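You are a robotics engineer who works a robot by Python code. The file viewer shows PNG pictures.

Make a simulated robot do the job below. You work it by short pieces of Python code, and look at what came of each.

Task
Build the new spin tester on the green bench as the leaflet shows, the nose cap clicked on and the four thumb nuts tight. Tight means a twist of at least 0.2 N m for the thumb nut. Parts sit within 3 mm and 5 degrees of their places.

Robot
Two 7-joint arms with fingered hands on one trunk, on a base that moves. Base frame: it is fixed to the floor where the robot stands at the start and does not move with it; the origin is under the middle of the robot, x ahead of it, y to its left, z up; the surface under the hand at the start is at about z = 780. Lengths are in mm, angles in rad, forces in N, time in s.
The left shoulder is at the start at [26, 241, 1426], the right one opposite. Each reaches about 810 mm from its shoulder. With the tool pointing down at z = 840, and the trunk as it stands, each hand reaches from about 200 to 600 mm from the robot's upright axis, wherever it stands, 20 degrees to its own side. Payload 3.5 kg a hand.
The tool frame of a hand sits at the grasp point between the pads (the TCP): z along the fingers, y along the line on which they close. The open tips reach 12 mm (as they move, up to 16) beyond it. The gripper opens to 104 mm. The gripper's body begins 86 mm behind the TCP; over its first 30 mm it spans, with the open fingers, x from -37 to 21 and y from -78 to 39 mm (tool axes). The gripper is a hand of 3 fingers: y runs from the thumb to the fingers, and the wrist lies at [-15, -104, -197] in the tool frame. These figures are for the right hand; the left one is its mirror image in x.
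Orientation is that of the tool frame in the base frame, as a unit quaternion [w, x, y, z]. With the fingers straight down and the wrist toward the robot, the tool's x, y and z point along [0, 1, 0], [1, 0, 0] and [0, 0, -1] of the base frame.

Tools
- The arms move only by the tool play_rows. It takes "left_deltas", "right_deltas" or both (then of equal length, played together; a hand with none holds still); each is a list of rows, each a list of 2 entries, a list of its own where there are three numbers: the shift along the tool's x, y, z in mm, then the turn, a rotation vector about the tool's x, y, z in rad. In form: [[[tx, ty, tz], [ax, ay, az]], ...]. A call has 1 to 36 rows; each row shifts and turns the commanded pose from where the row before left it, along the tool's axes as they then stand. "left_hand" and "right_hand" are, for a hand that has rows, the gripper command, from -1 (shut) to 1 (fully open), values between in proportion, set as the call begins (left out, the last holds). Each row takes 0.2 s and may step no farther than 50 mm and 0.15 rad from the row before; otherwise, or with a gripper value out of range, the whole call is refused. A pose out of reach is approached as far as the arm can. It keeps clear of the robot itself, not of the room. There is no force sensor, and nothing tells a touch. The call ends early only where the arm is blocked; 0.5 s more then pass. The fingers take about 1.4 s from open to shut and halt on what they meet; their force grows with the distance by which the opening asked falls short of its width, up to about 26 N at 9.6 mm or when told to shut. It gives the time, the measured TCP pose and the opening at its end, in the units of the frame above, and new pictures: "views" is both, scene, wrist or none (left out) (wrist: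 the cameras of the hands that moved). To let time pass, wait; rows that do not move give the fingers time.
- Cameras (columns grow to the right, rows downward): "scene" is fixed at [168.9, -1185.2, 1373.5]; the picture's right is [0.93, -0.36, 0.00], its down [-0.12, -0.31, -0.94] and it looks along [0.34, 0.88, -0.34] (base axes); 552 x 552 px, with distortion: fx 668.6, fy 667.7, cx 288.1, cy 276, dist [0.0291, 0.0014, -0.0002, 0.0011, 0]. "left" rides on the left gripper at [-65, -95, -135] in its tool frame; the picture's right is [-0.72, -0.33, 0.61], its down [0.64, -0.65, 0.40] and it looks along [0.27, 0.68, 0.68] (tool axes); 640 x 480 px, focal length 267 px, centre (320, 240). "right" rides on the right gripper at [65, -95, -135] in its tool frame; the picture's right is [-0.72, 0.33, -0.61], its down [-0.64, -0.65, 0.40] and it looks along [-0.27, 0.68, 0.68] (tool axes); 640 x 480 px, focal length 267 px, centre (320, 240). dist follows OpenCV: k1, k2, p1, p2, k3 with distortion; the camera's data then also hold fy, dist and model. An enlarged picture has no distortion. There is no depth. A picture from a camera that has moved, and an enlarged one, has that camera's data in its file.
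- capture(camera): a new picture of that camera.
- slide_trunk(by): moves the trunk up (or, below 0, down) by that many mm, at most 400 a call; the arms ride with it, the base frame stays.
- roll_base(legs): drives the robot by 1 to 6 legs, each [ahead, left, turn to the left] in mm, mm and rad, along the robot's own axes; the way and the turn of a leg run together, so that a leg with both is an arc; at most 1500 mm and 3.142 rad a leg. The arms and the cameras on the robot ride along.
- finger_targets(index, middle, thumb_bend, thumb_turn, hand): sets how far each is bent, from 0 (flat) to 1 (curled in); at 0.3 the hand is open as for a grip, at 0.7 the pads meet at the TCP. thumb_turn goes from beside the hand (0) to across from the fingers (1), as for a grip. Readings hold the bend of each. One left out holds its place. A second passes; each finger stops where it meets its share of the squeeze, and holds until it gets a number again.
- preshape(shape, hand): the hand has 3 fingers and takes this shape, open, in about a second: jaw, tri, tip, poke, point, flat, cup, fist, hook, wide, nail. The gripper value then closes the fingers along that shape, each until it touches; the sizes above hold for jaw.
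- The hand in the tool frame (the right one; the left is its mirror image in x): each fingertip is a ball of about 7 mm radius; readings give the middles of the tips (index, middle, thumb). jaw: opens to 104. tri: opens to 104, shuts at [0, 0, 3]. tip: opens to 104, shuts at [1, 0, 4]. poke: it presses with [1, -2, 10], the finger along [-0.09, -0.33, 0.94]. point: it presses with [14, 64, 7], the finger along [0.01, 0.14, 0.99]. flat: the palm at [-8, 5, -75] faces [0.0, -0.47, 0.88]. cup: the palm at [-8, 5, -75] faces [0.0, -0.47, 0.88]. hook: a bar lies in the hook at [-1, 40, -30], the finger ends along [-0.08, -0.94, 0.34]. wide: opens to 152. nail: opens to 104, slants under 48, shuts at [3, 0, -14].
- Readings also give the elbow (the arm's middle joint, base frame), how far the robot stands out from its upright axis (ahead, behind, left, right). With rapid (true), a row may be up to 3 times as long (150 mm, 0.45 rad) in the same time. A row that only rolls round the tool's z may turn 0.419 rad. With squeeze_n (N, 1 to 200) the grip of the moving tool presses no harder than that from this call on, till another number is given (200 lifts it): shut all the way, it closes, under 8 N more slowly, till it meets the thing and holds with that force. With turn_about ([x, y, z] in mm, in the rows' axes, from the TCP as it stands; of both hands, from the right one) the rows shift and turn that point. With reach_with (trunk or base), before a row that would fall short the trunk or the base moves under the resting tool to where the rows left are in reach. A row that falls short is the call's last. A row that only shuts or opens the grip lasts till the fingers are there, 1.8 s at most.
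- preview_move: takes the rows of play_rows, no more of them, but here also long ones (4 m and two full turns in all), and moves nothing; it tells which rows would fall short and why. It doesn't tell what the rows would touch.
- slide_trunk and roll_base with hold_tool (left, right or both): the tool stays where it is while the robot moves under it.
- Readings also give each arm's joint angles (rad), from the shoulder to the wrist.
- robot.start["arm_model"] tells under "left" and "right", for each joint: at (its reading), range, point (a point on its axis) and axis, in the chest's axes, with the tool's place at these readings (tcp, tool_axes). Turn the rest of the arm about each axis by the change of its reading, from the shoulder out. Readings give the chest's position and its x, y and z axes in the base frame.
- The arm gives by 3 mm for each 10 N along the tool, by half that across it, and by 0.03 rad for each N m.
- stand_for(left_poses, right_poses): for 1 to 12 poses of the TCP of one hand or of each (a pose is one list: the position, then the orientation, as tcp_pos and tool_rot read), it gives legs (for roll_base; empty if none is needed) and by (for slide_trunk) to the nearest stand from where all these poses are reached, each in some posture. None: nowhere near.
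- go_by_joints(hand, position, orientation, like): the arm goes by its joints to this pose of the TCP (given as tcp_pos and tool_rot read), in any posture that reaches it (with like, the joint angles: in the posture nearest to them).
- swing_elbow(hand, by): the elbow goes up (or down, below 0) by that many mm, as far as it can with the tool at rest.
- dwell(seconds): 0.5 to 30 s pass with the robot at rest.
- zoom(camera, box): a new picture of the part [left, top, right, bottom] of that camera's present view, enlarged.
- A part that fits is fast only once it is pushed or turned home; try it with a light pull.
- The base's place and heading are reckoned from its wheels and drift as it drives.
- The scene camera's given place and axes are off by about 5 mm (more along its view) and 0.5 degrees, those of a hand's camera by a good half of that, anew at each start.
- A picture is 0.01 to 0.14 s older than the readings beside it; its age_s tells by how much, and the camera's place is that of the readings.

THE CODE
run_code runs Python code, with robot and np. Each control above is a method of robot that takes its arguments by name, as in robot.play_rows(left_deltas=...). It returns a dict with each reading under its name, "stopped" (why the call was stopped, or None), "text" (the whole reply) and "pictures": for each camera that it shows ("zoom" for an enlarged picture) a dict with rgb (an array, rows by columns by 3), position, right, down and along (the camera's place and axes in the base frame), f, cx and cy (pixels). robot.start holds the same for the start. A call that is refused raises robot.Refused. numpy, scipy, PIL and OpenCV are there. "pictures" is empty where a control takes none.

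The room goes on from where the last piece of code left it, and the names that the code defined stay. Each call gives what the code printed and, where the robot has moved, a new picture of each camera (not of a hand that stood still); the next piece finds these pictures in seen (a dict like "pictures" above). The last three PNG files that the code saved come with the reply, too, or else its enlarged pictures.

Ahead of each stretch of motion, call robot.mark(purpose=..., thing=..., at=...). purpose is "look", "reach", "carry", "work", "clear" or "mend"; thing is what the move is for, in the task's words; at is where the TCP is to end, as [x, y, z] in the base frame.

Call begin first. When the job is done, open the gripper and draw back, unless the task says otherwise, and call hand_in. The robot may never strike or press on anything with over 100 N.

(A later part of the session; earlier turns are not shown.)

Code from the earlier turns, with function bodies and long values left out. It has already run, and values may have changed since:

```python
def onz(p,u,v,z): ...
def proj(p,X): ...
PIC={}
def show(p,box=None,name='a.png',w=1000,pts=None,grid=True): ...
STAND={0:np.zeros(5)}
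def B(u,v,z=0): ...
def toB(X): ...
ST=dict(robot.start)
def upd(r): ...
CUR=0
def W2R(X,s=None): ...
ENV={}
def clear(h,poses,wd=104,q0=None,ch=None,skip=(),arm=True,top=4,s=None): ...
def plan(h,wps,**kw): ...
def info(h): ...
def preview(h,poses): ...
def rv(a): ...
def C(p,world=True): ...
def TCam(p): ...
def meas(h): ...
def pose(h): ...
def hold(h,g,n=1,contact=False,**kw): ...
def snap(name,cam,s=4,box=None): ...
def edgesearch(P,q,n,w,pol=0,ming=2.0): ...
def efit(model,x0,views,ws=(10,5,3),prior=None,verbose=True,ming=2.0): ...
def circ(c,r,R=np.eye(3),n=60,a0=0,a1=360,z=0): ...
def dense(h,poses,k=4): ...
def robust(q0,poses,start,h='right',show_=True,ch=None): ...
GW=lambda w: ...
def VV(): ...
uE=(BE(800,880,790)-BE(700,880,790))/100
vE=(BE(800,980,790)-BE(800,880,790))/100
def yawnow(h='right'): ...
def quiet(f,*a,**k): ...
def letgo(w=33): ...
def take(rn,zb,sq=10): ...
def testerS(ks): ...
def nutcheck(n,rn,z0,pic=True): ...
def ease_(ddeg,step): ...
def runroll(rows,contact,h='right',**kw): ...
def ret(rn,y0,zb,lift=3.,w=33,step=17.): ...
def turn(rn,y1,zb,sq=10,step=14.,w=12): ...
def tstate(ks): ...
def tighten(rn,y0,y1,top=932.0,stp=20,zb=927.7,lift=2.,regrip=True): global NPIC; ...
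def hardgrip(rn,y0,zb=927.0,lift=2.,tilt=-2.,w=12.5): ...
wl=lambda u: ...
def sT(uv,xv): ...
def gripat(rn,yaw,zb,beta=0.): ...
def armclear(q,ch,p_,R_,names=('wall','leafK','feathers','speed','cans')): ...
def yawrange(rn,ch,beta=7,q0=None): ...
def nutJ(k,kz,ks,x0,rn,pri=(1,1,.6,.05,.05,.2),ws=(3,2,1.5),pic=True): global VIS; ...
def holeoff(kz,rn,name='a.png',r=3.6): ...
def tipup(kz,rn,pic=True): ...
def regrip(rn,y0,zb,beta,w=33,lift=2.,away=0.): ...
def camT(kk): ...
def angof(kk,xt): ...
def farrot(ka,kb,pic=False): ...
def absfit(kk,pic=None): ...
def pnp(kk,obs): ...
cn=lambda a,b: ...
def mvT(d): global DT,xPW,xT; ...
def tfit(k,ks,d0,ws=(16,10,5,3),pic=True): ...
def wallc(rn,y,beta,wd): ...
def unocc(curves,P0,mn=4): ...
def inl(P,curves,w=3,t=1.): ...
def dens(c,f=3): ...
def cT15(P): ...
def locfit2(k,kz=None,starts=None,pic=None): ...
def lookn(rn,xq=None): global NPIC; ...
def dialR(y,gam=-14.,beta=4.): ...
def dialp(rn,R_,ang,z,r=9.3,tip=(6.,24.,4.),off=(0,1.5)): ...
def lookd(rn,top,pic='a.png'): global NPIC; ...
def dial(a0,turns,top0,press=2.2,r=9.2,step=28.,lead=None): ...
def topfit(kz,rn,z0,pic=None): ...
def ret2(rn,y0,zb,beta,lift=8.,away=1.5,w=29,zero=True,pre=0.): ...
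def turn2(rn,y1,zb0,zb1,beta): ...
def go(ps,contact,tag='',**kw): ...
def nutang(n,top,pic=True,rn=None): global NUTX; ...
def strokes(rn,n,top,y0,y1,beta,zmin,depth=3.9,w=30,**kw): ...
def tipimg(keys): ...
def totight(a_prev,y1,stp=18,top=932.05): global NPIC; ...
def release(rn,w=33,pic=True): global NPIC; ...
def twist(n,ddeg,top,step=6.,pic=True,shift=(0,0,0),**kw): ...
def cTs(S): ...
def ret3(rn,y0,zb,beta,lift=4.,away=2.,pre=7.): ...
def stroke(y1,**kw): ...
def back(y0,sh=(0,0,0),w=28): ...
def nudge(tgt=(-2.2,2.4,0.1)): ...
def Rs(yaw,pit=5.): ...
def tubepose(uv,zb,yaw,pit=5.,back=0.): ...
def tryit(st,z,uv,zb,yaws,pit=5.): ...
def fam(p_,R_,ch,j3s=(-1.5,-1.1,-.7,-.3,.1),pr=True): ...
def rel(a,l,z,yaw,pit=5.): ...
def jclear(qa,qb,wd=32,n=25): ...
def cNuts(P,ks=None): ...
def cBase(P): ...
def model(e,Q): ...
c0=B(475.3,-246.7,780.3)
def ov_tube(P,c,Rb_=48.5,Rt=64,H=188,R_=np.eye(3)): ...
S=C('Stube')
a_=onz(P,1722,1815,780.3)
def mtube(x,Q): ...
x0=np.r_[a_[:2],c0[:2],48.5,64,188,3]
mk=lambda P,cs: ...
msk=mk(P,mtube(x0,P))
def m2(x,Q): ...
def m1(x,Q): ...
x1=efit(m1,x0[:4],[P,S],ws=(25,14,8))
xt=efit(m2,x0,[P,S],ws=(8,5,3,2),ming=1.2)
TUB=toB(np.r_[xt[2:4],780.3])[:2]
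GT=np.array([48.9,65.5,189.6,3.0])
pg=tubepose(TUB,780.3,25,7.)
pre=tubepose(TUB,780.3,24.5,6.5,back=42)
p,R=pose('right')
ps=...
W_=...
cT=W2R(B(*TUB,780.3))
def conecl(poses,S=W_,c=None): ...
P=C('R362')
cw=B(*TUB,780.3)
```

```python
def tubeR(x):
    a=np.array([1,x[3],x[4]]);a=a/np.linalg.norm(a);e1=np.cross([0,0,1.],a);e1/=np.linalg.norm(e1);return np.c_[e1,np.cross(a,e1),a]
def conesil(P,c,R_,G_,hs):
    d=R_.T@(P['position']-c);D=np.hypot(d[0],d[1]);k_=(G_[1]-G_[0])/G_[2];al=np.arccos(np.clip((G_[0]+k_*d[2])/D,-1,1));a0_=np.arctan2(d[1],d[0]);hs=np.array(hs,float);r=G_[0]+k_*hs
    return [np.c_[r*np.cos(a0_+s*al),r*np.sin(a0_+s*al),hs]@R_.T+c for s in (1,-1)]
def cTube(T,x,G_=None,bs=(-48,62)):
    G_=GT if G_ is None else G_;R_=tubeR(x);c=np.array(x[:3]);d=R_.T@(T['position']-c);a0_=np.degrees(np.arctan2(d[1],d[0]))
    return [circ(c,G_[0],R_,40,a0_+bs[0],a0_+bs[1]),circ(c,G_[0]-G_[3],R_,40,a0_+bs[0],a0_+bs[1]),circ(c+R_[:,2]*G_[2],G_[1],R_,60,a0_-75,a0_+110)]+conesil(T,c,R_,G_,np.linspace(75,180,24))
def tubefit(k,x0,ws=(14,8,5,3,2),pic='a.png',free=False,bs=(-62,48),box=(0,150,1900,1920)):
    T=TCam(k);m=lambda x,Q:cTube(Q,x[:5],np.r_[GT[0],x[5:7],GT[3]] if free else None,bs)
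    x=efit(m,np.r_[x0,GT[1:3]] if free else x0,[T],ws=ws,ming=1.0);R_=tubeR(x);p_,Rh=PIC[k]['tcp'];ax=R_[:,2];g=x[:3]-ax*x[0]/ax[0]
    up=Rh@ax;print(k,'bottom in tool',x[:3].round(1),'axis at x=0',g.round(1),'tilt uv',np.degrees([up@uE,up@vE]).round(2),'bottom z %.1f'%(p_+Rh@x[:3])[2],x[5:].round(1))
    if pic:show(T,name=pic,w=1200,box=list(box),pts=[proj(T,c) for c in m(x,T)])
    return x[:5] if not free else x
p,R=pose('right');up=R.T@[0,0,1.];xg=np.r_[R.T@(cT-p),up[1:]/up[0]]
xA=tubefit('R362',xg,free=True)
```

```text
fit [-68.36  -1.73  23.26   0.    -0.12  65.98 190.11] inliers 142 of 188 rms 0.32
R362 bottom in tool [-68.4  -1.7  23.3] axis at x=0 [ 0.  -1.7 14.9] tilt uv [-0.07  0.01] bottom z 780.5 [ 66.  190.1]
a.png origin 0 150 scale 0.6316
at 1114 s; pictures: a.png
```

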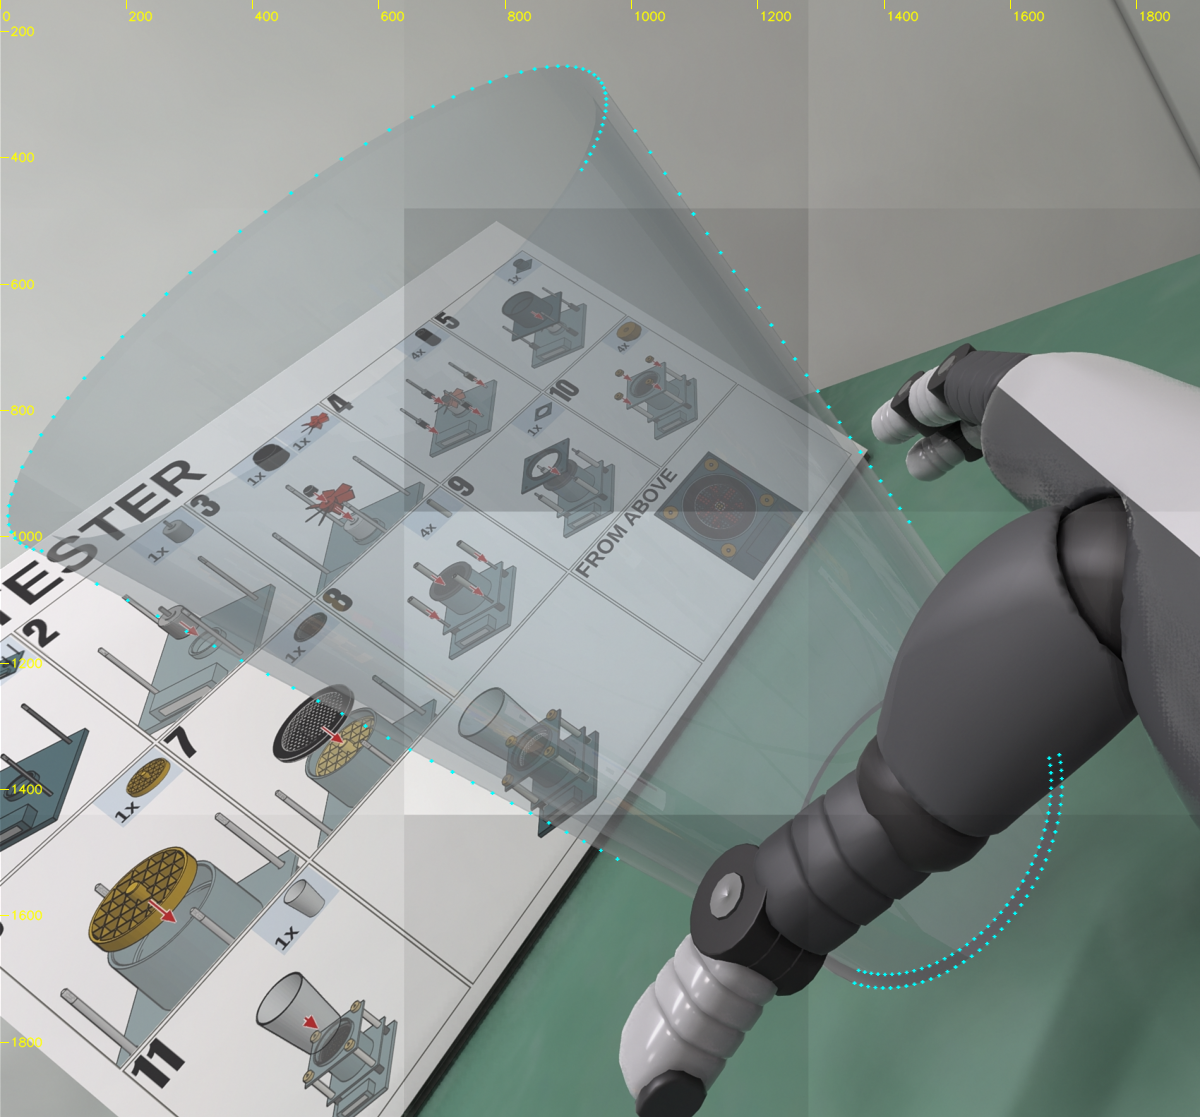

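```python
GT=np.array([48.9,66.,190.1,3.0])
p,R=pose('right');p1=p+np.r_[R[:2,2],0]*2.
go([(p1,R)],False,'in',gr=GW(126))
hold('right',-1.,n=1,contact=True,squeeze_n=9)
snap('R363','right');xB=tubefit('R363',xA[:5]-[0,0,2,0,0]);print(ST['right_width'],ST['right_fingertips'],(meas('right')[0]-pose('right')[0]).round(1))
```

```text
in yaw -67 e(uvz) [ 0.  -0.2 -0.2] w 136.0 [[5.9, 71.9, -5.2], [-11.1, 72.5, -4.3], [0.2, -70.8, -4.5]] t 1115.1 
right meas-cmd [-1.2 -0.   0. ] [-0.01  0.1   0.48]
right t 1117.1 tcp [ 483.88 -147.27  851.1 ] benchW [ 465.3 -252.2  851.1] yaw/tilt [-67.34  -0.07  83.01] w 103.6 q [0.384, 0.483, -1.169, 1.15, 1.836, 0.988, 0.642] elbowB [  71. -363. 1046.] tips [[6.5, 60.0, 2.6], [-11.0, 56.6, 4.2], [-0.1, -60.4, 1.0]]
fit [-71.08  -0.83  22.64   0.    -0.11] inliers 39 of 188 rms 0.56
R363 bottom in tool [-71.1  -0.8  22.6] axis at x=0 [ 0.  -0.5 14.7] tilt uv [0.62 0.12] bottom z 777.8 []
a.png origin 0 150 scale 0.6316
103.6 [[6.5, 60.0, 2.6], [-11.0, 56.6, 4.2], [-0.1, -60.4, 1.0]] [-1.2 -0.   0. ]
at 1117 s; pictures: scene, right, a.png
```

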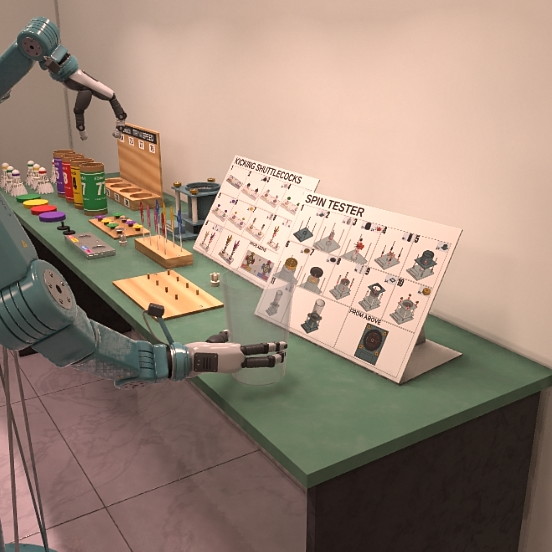

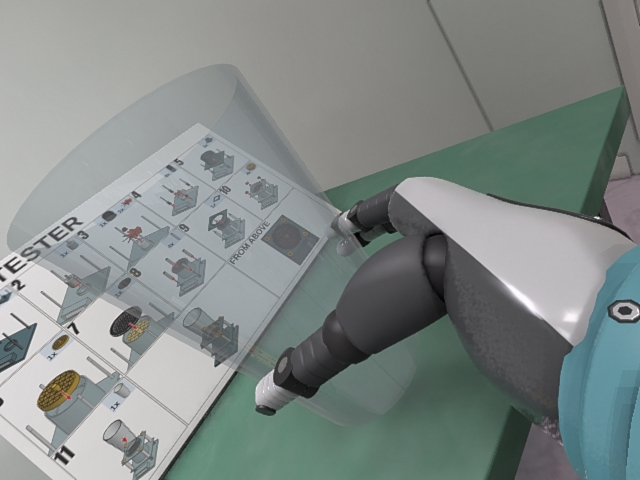

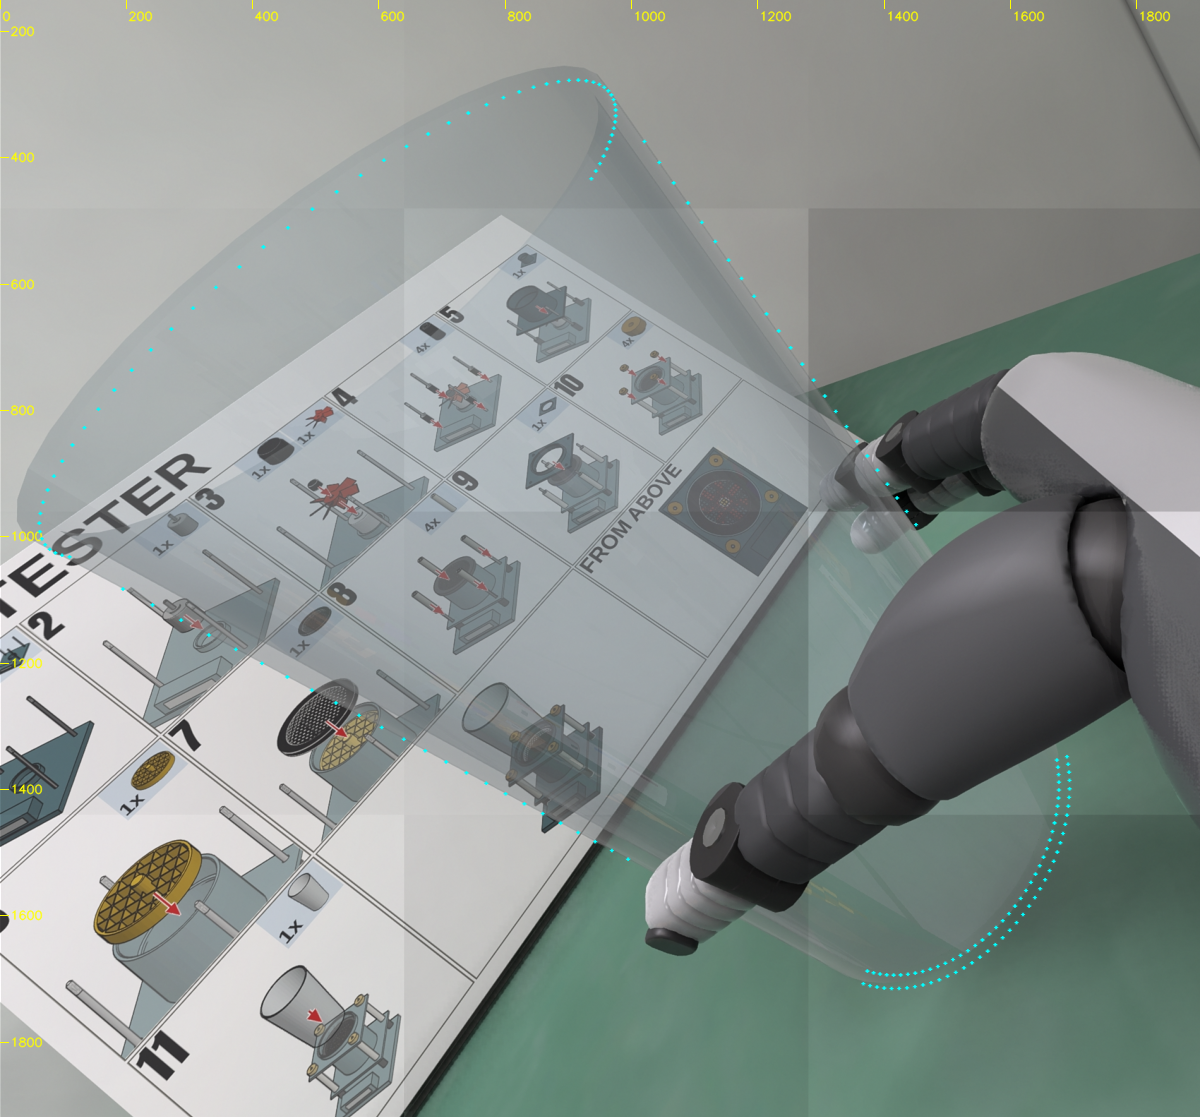

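```python
def cTube2(T,x,bs=(-62,48)):
    c=cTube(T,x,None,bs);R_=tubeR(x);return [c[0],c[2]]+conesil(T,np.array(x[:3]),R_,GT,np.linspace(100,185,24))+conesil(T,np.array(x[:3]),R_,GT,np.linspace(3,22,8))[1:]
def tubefit(k,x0,pic='a.png',box=(0,150,1900,1920),starts=None,ws=(20,12,8,5,3,2)):
    T=TCam(k);m=lambda x,Q:cTube2(Q,x);res=[]
    for d in (starts or [(0,0,0,0,0),(1.5,0,0,0,0),(1.5,0,3,0,0),(3,0,0,0,0),(1,0,-2,0,.02),(1,0,3,0,-.02),(1,2,1,0,0),(1,-2,1,0,0)]):
        x=efit(m,np.array(x0)+d,[T],ws=ws,ming=1.0,verbose=False);res.append((inl2(T,m(x,T)),x))
    res.sort(key=lambda a:-sum(a[0]));n,x=res[0];R_=tubeR(x);p_,Rh=PIC[k]['tcp'];ax=R_[:,2];g=x[:3]-ax*x[0]/ax[0]
    up=Rh@ax;print(k,'inl',n,[sum(r[0]) for r in res],'bottom in tool',x[:3].round(1),'axis at x=0',g.round(1),'slope',x[3:5].round(4),'tilt uv',np.degrees([up@uE,up@vE]).round(2),'bottom z %.1f'%(p_+Rh@x[:3])[2])
    if pic:show(T,name=pic,w=1200,box=list(box),pts=[proj(T,c) for c in m(x,T)])
    return x
def inl2(P,curves,w=3,t=1.):
    o=[]
    for c in curves:
        q=proj(P,c);tt=np.gradient(q,axis=0);nn=np.c_[tt[:,1],-tt[:,0]];nn/=np.linalg.norm(nn,axis=1)[:,None]+1e-9
        d,ok=edgesearch(P,q,nn,w,0,1.0);o.append(int((ok&(np.abs(d)<t)).sum()))
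    return o
xB=tubefit('R363',xA[:5])
snap('S363','scene',6,box=[210,300,302,392]);show(PIC['S363'],name='b.png',w=900)
```

```text
R363 inl [37, 43, 23, 18, 2] [123, 120, 118, 118, 113, 95, 64, 61] bottom in tool [-68.2  -0.7  23.9] axis at x=0 [ 0.  -0.6 15.4] slope [ 0.   -0.12] tilt uv [-0.1  -0.04] bottom z 780.5
a.png origin 0 150 scale 0.6316
b.png origin 0 0 scale 1.6304
at 1117 s; pictures: a.png, b.png
```

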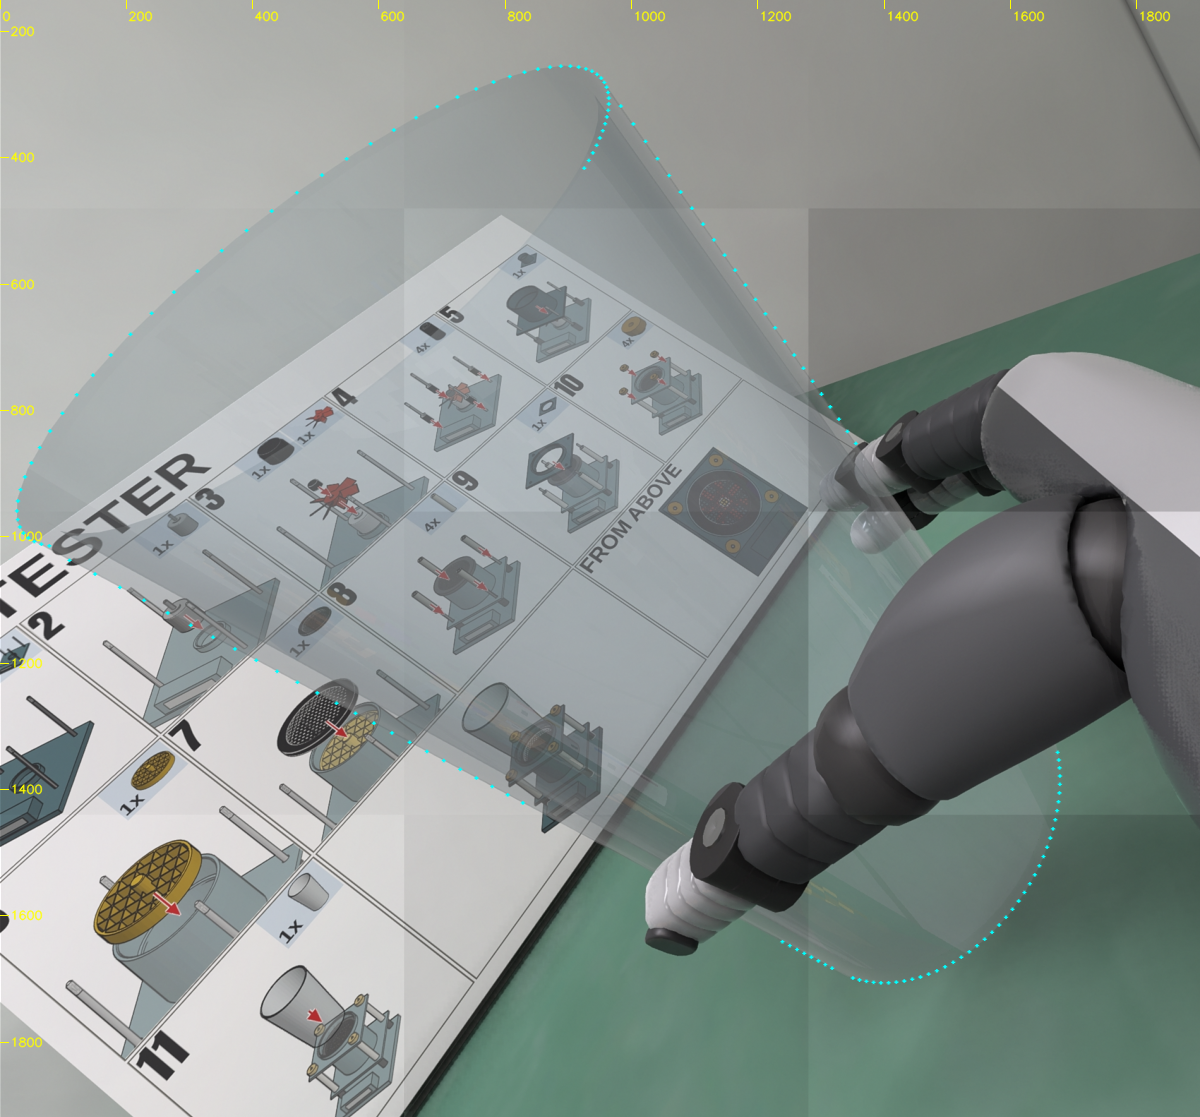

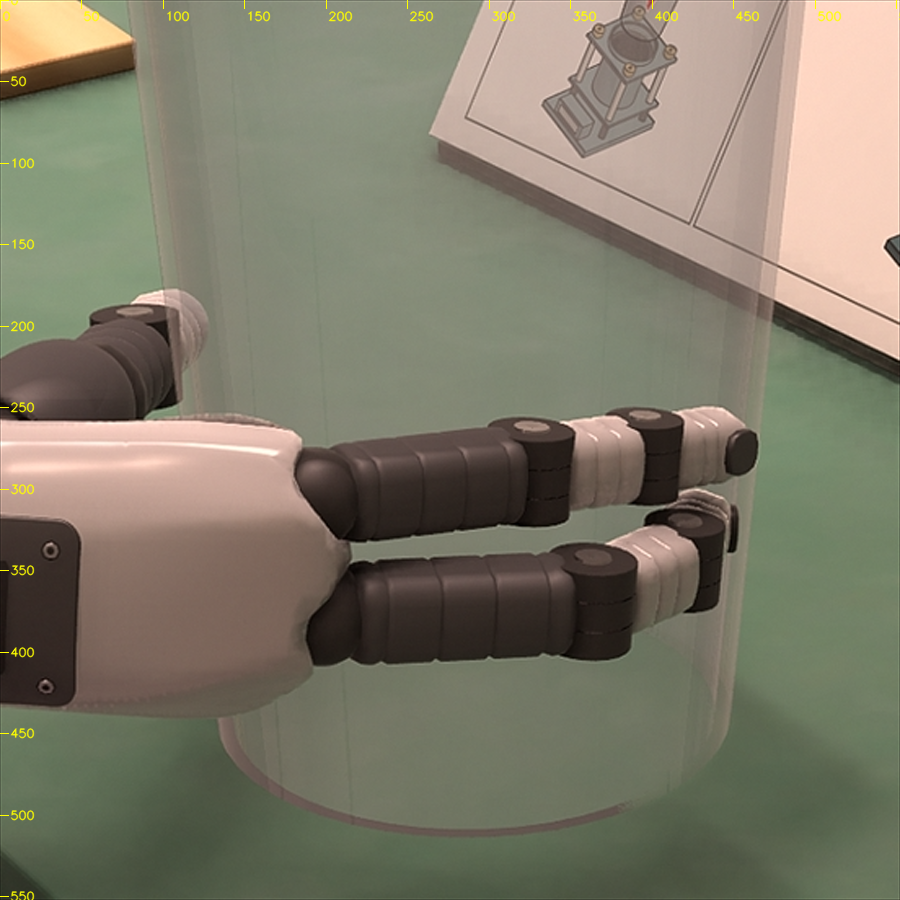

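```python
p,R=pose('right')
robot.mark(purpose='carry',thing='clear tube',at=[float(v) for v in tubepose((836,677),912.8,45,7.)[0]])
go([(p+[0,0,z],R) for z in (3,9,15,18,18)],True,'lift')
snap('R364','right');xC=tubefit('R364',xB,pic=None,starts=[(0,0,0,0,0),(-1,0,1,0,0),(-2,0,2,0,0.01)]);print(ST['right_width'],ST['right_fingertips'])
snap('R365','right');xD=tubefit('R365',xC,starts=[(0,0,0,0,0),(-1,0,1,0,0)])
```

```text
lift yaw -67 e(uvz) [-0.1 -0.8 -0.6] w 104.2 [[6.4, 56.5, 2.8], [-12.3, 54.9, 4.1], [-1.7, -59.6, 0.2]] t 1118.5 
R364 inl [26, 12, 1, 4, 3] [46, 42, 35] bottom in tool [-71.1   0.4  18. ] axis at x=0 [ 0.   0.9 15.4] slope [ 0.01 -0.04] tilt uv [4.55 1.79] bottom z 796.3
104.2 [[6.4, 56.5, 2.8], [-12.3, 54.9, 4.1], [-1.7, -59.6, 0.2]]
R365 inl [26, 9, 2, 10, 2] [49, 41] bottom in tool [-71.2   0.8  18.1] axis at x=0 [ 0.   0.7 15.3] slope [-0.   -0.04] tilt uv [4.19 2.14] bottom z 796.3
a.png origin 0 150 scale 0.6316
at 1119 s; pictures: scene, right, a.png
```

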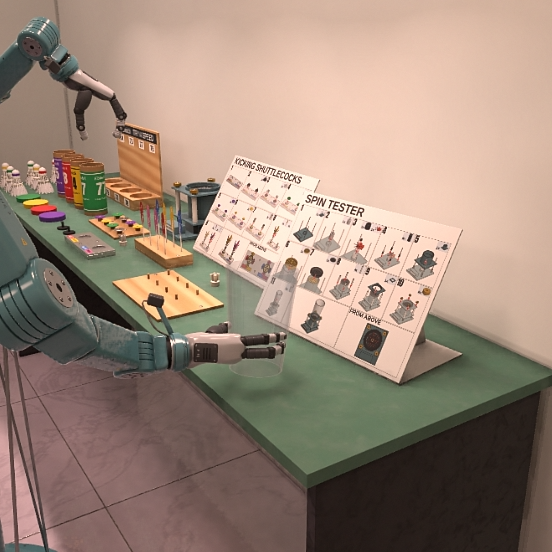

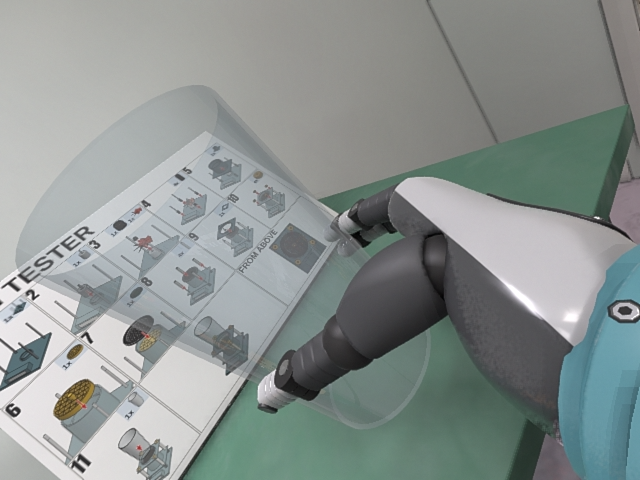

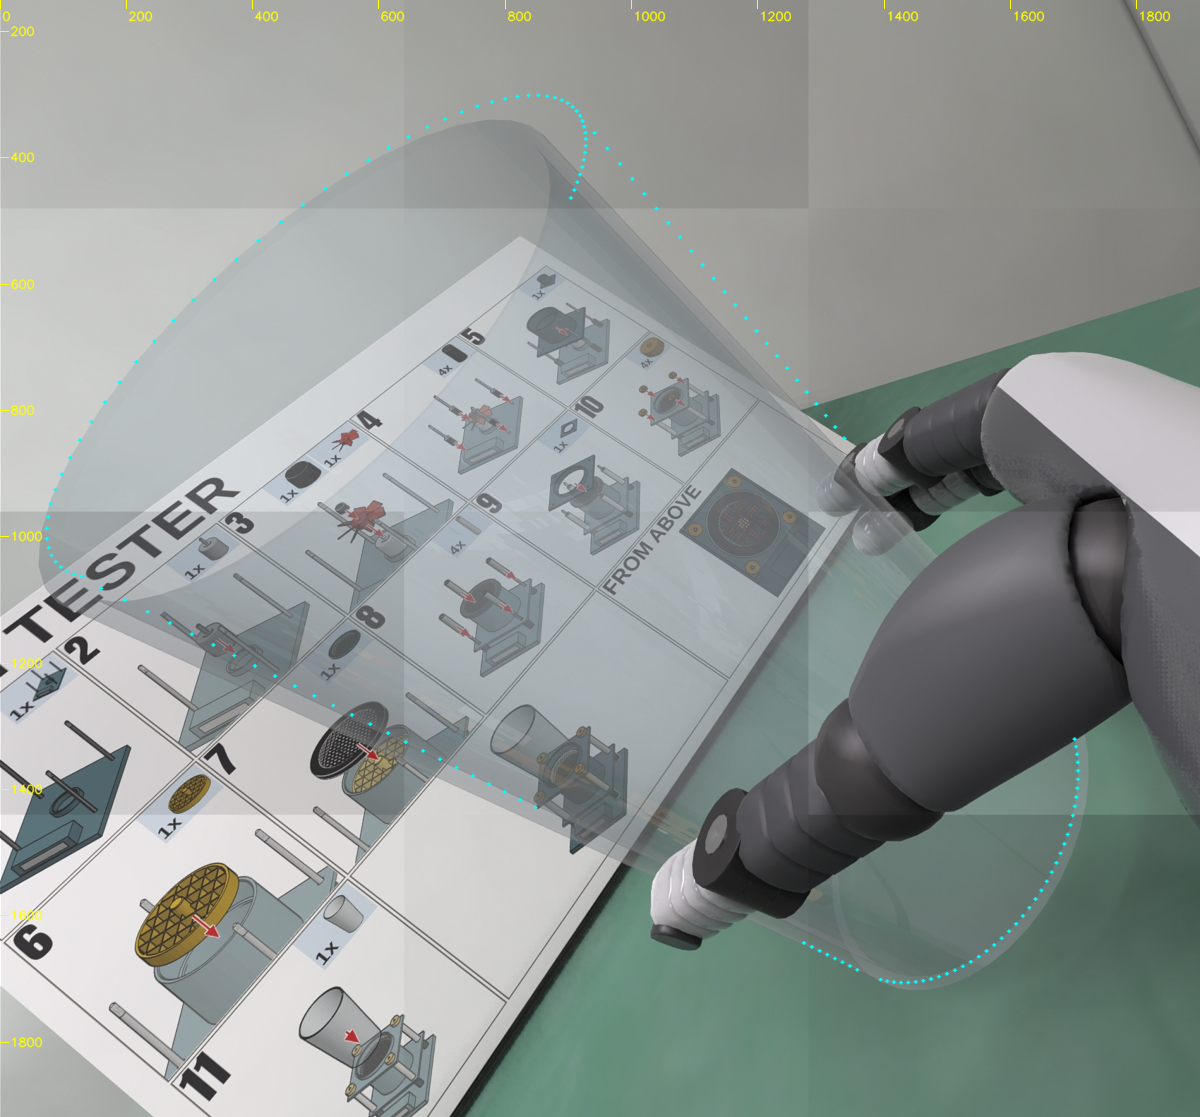

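```python
st=[(dx,dy,dz,sy,sz) for dx in (0,) for dy,sy in ((0,0),(2,-.03),(4,-.06)) for dz,sz in ((-3,.04),(-5,.08),(0,.04),(-2,0))]
xC=tubefit('R364',xD,pic=None,starts=st,ws=(30,20,12,8,5,3,2))
xD=tubefit('R365',xC,starts=[(0,0,0,0,0),(-1,0,1,0,0),(0,0,-1,0,.01)])
snap('S365','scene',4,box=[190,255,328,393]);show(PIC['S365'],name='b.png',w=900);print(ST['clock'])
```

```text
R364 inl [39, 41, 22, 19, 1] [122, 121, 121, 121, 120, 120, 120, 119, 119, 118, 115, 39] bottom in tool [-72.1  -0.   13.5] axis at x=0 [ 0.  -1.  15.4] slope [-0.01  0.03] tilt uv [7.33 4.34] bottom z 795.9
R365 inl [37, 40, 22, 19, 0] [118, 117, 117] bottom in tool [-72.1  -0.   13.5] axis at x=0 [ 0.  -1.  15.4] slope [-0.01  0.03] tilt uv [7.33 4.34] bottom z 795.9
a.png origin 0 150 scale 0.6316
b.png origin 0 0 scale 1.6304
1118.5
at 1119 s; pictures: a.png, b.png
```

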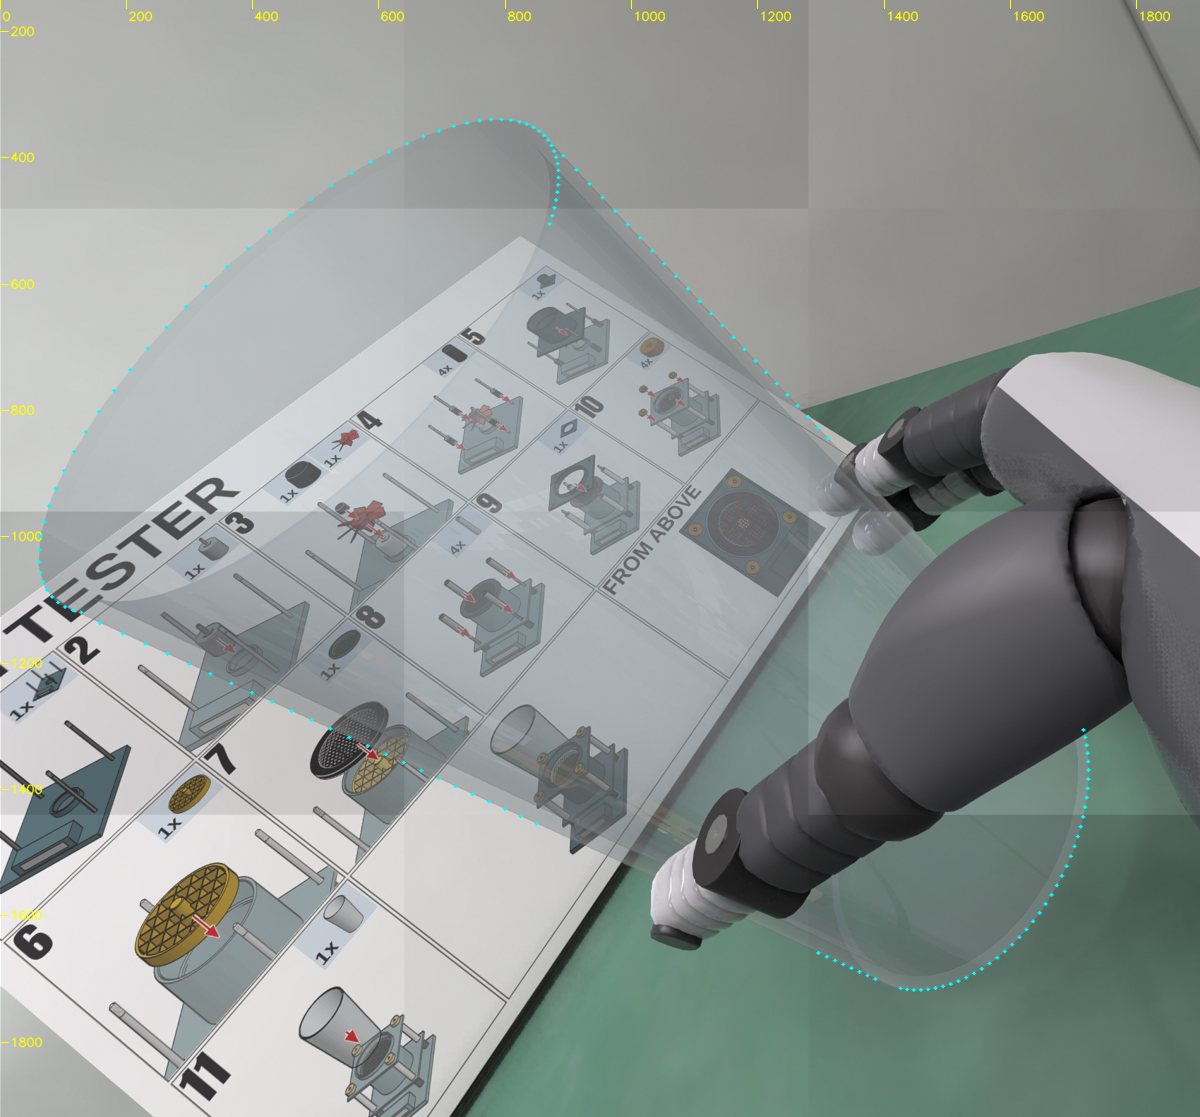

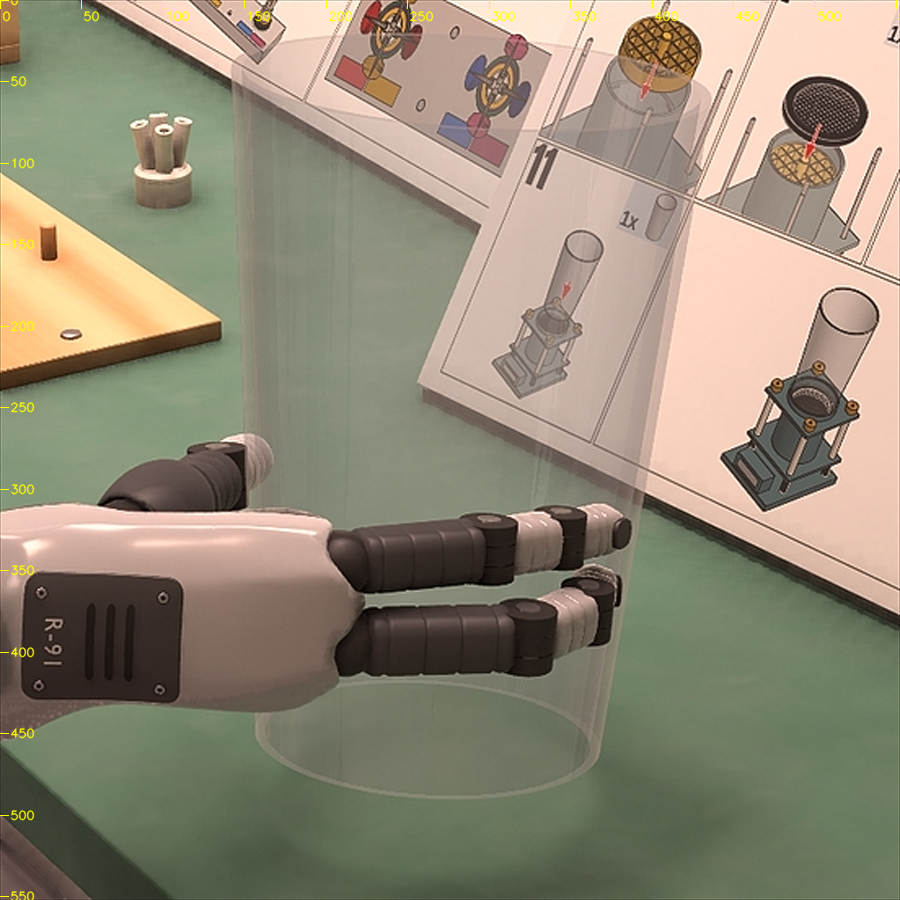

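```python
def align(a,b):
    a=a/np.linalg.norm(a);b=b/np.linalg.norm(b);w=np.cross(a,b);s=np.linalg.norm(w);return rv(w/(s+1e-12)*np.arctan2(s,a@b))
def tubeto(x,c,yaw=None,lean=0.,R=None):
    """hand pose that puts the held tube's bottom centre at c (robot frame), upright or leaning back toward the hand"""
    R=(pose('right')[1] if R is None else R) if yaw is None else Rs(yaw,0.);R=align(R@tubeR(x)[:,2],np.array([0,0,1.]))@R
    if lean:
        h=np.cross(R[:,2],[0,0,1.]);R=rv(h/np.linalg.norm(h)*np.radians(lean))@R
    return np.array(c)-R@x[:3],R
p,R=pose('right');c=p+R@xD[:3];c[2]=791.5
tg=tubeto(xD,c);ps=plan('right',[tg],w=.05);print(len(ps));clear('right',ps,wd=105,skip=('tube',));Q=robust(ST['right_joint angles'],ps,pose('right'))
go(ps+[ps[-1]]*2,True,'level',gr=-1.,squeeze_n=14)
snap('R366','right');xE=tubefit('R366',xD,starts=[(0,0,0,0,0),(0,0,2,0,0),(0,0,-2,0,.03),(1,0,2,0,-.03),(1,0,4,0,-.03),(0,0,4,0,0)],ws=(30,20,12,8,5,3,2))
```

```text
5
right clear: [('table', 48, 'palm', 4), ('leafS', 162, 'finger', 0), ('pegb4', 355, 'finger', 0), ('pegw4', 367, 'finger', 0)] ('ikerr 0.1', 'q', [0.39, 0.46, -1.21, 1.07, 1.72, 1.09, 0.86], 'elbow', [72.0, -356.0, 1044.0])
end [ 0.39  0.46 -1.21  1.07  1.72  1.1   0.86] err 0.2 margin [1.54 0.86 1.35 1.04 0.96 0.91 2.14] | j1 of variants [0.39, 0.38, 0.39, 0.35] errs [0, 0, 0, 0] max j2 0.54
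level yaw -67 e(uvz) [ 0.8 -1.  -0.9] w 101.3 [[6.4, 56.5, 2.8], [-11.4, 55.2, 3.7], [-1.7, -59.6, 0.2]] t 1120.0 
R366 inl [35, 43, 22, 19, 0] [119, 119, 119, 118, 115, 114] bottom in tool [-73.1  -0.6   9.8] axis at x=0 [ 0.  -1.7 16.1] slope [-0.02  0.09] tilt uv [3.13 1.51] bottom z 790.4
a.png origin 0 150 scale 0.6316
at 1120 s; pictures: scene, right, a.png
```

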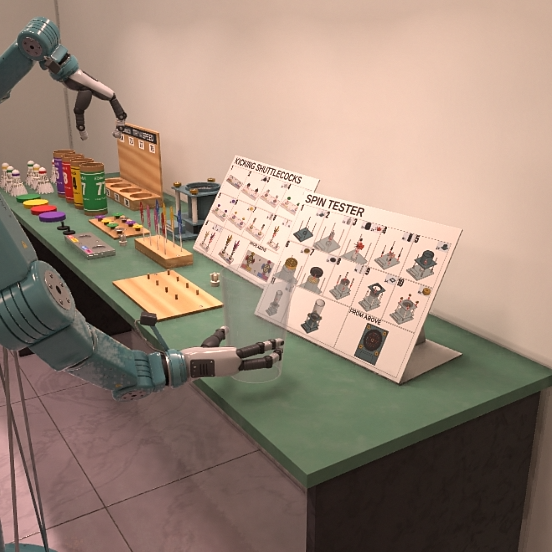

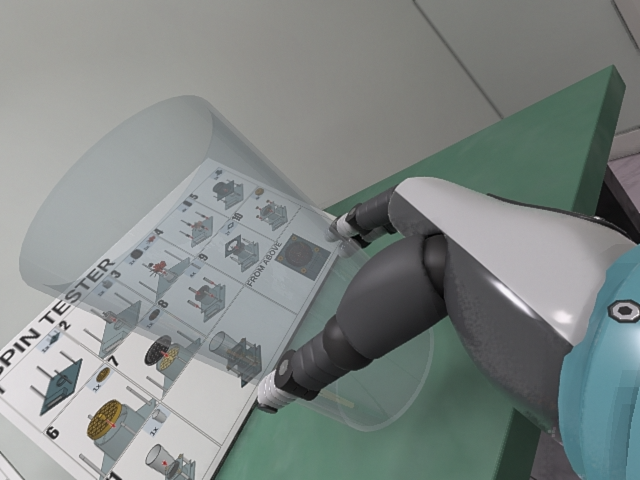

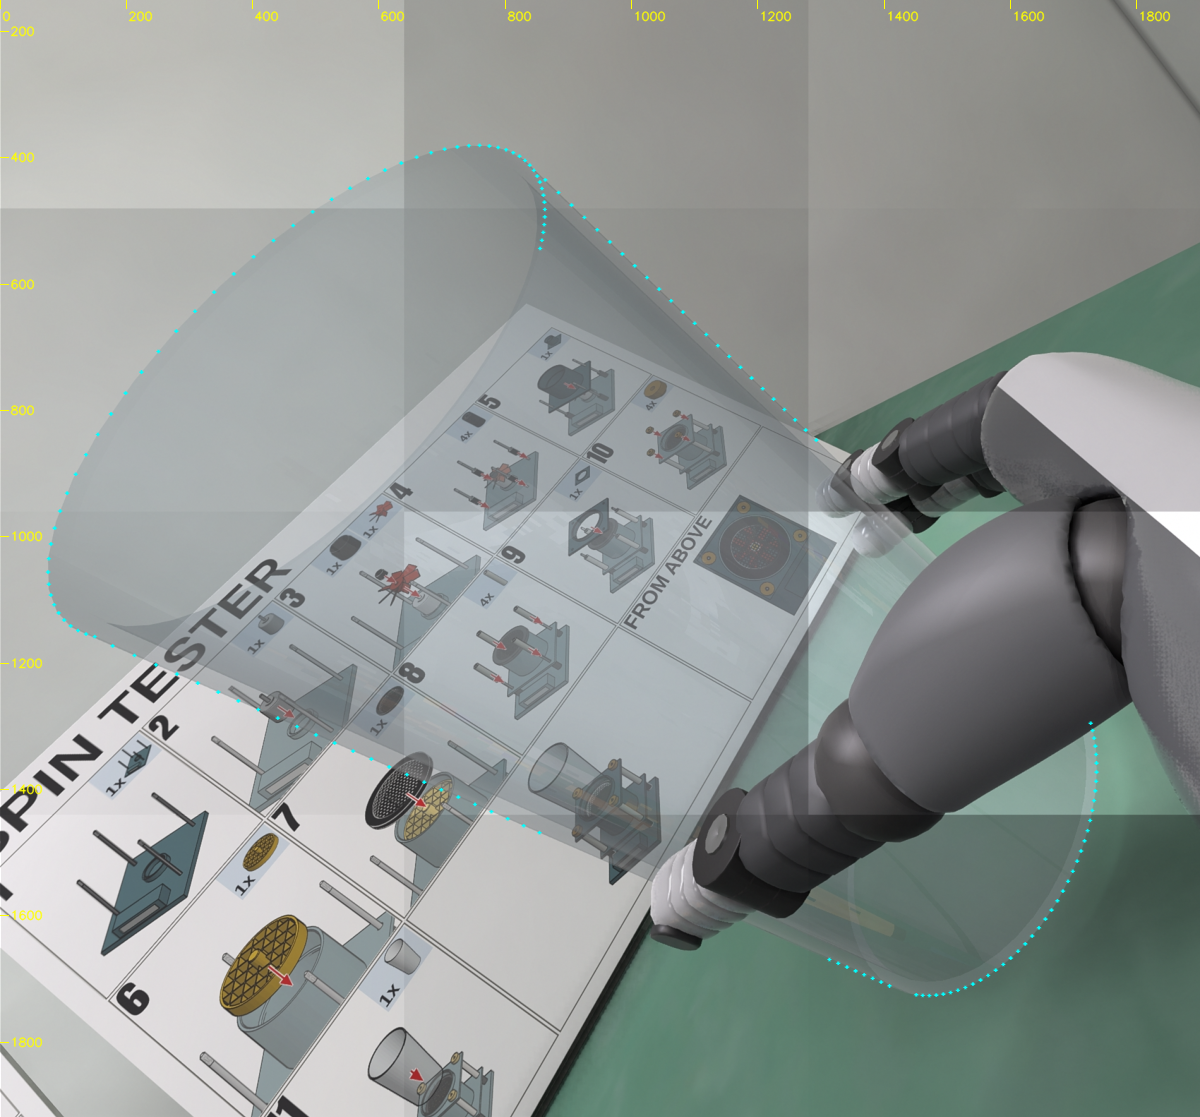

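```python
upd(robot.dwell(seconds=1.5))
ST6=[(0,0,0,0,0),(0,0,2,0,0),(0,0,-2,0,.03),(-1,0,-4,0,.07),(-2,0,-7,0,.12)]
snap('R367','right');xF=tubefit('R367',xE,starts=ST6,ws=(30,20,12,8,5,3,2));print(ST['right_width'],ST['right_fingertips'])
```

```text
R367 inl [29, 17, 4, 16, 4] [70, 65, 58, 24, 22] bottom in tool [-71.2  -1.6  11. ] axis at x=0 [ 0.  -1.3 16.3] slope [0.   0.07] tilt uv [2.9  0.22] bottom z 792.3
a.png origin 0 150 scale 0.6316
94.2 [[5.7, 56.8, 3.2], [-11.4, 55.2, 3.7], [-0.4, -60.1, 0.5]]
at 1122 s; pictures: scene, right, a.png
```

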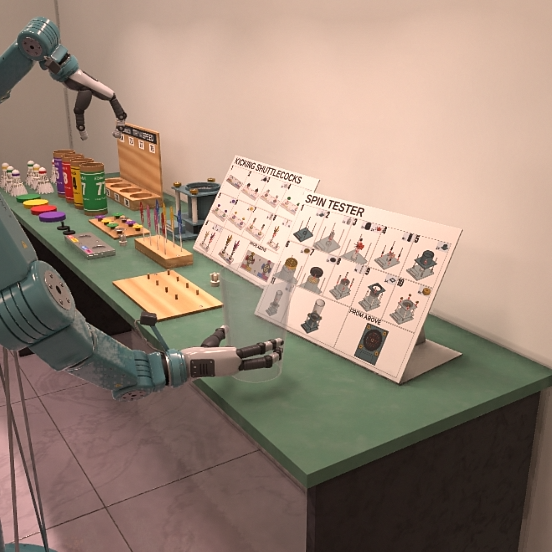

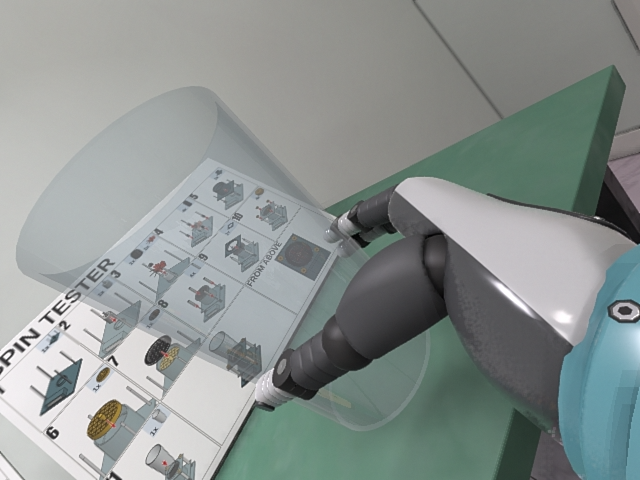

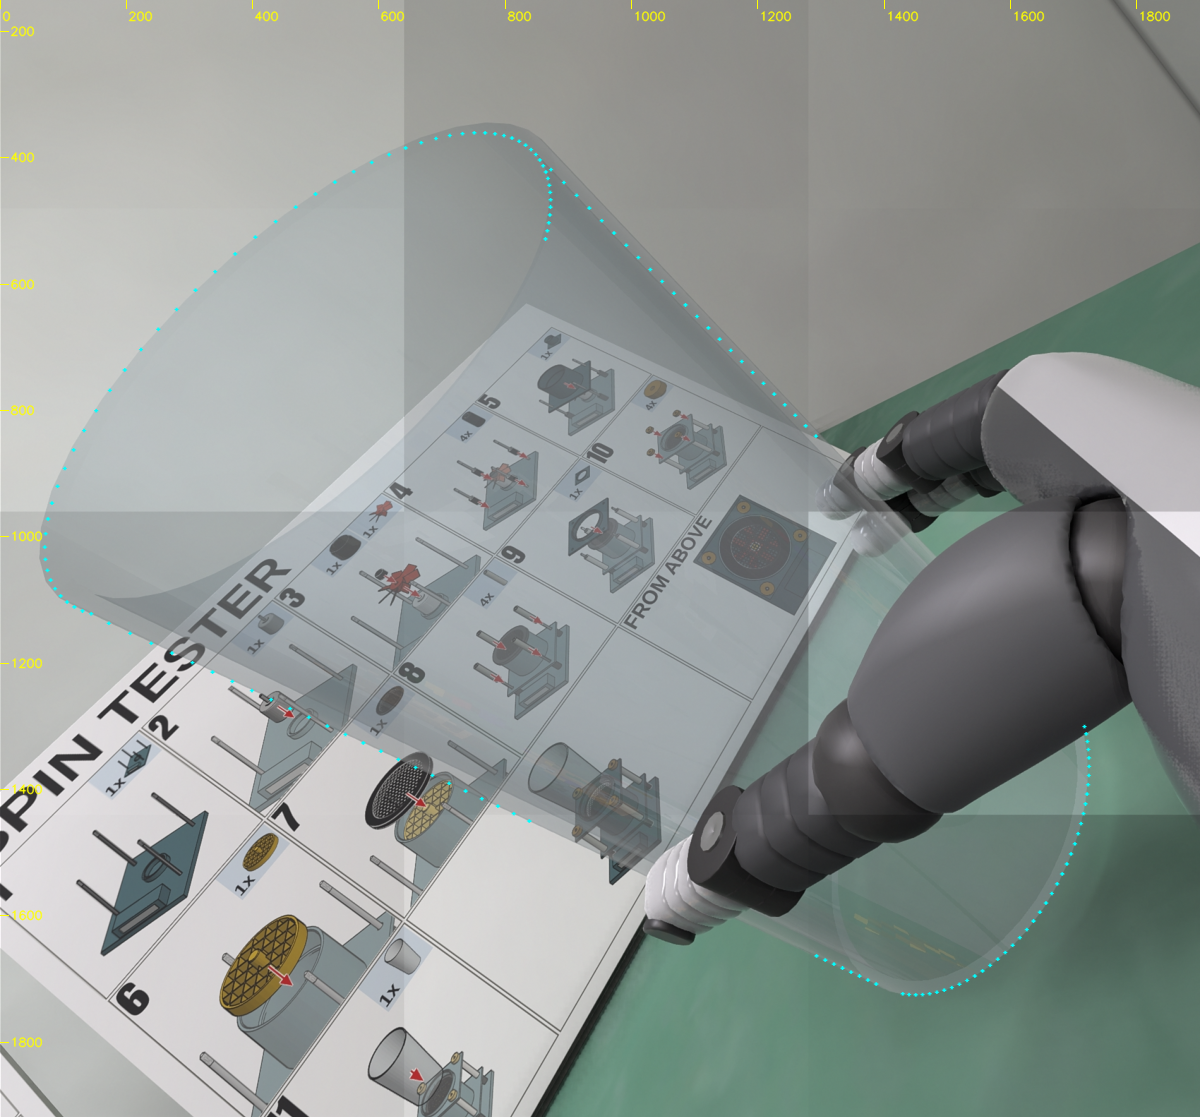

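```python
def grid(dzs=(-.04,0,.04),dys=(-.02,0,.02)):return [(-20*sz,-70*sy,-70*sz,sy,sz) for sz in dzs for sy in dys]
xF=tubefit('R367',xF,starts=grid((-.04,-.02,0)),ws=(30,20,12,8,5,3,2))
```

```text
R367 inl [37, 45, 24, 18, 2] [126, 125, 124, 124, 123, 123, 123, 123, 122] bottom in tool [-71.6  -1.4  12.9] axis at x=0 [ 0.  -1.5 15.8] slope [-0.    0.04] tilt uv [ 0.98 -0.35] bottom z 791.9
a.png origin 0 150 scale 0.6316
at 1122 s; pictures: a.png
```

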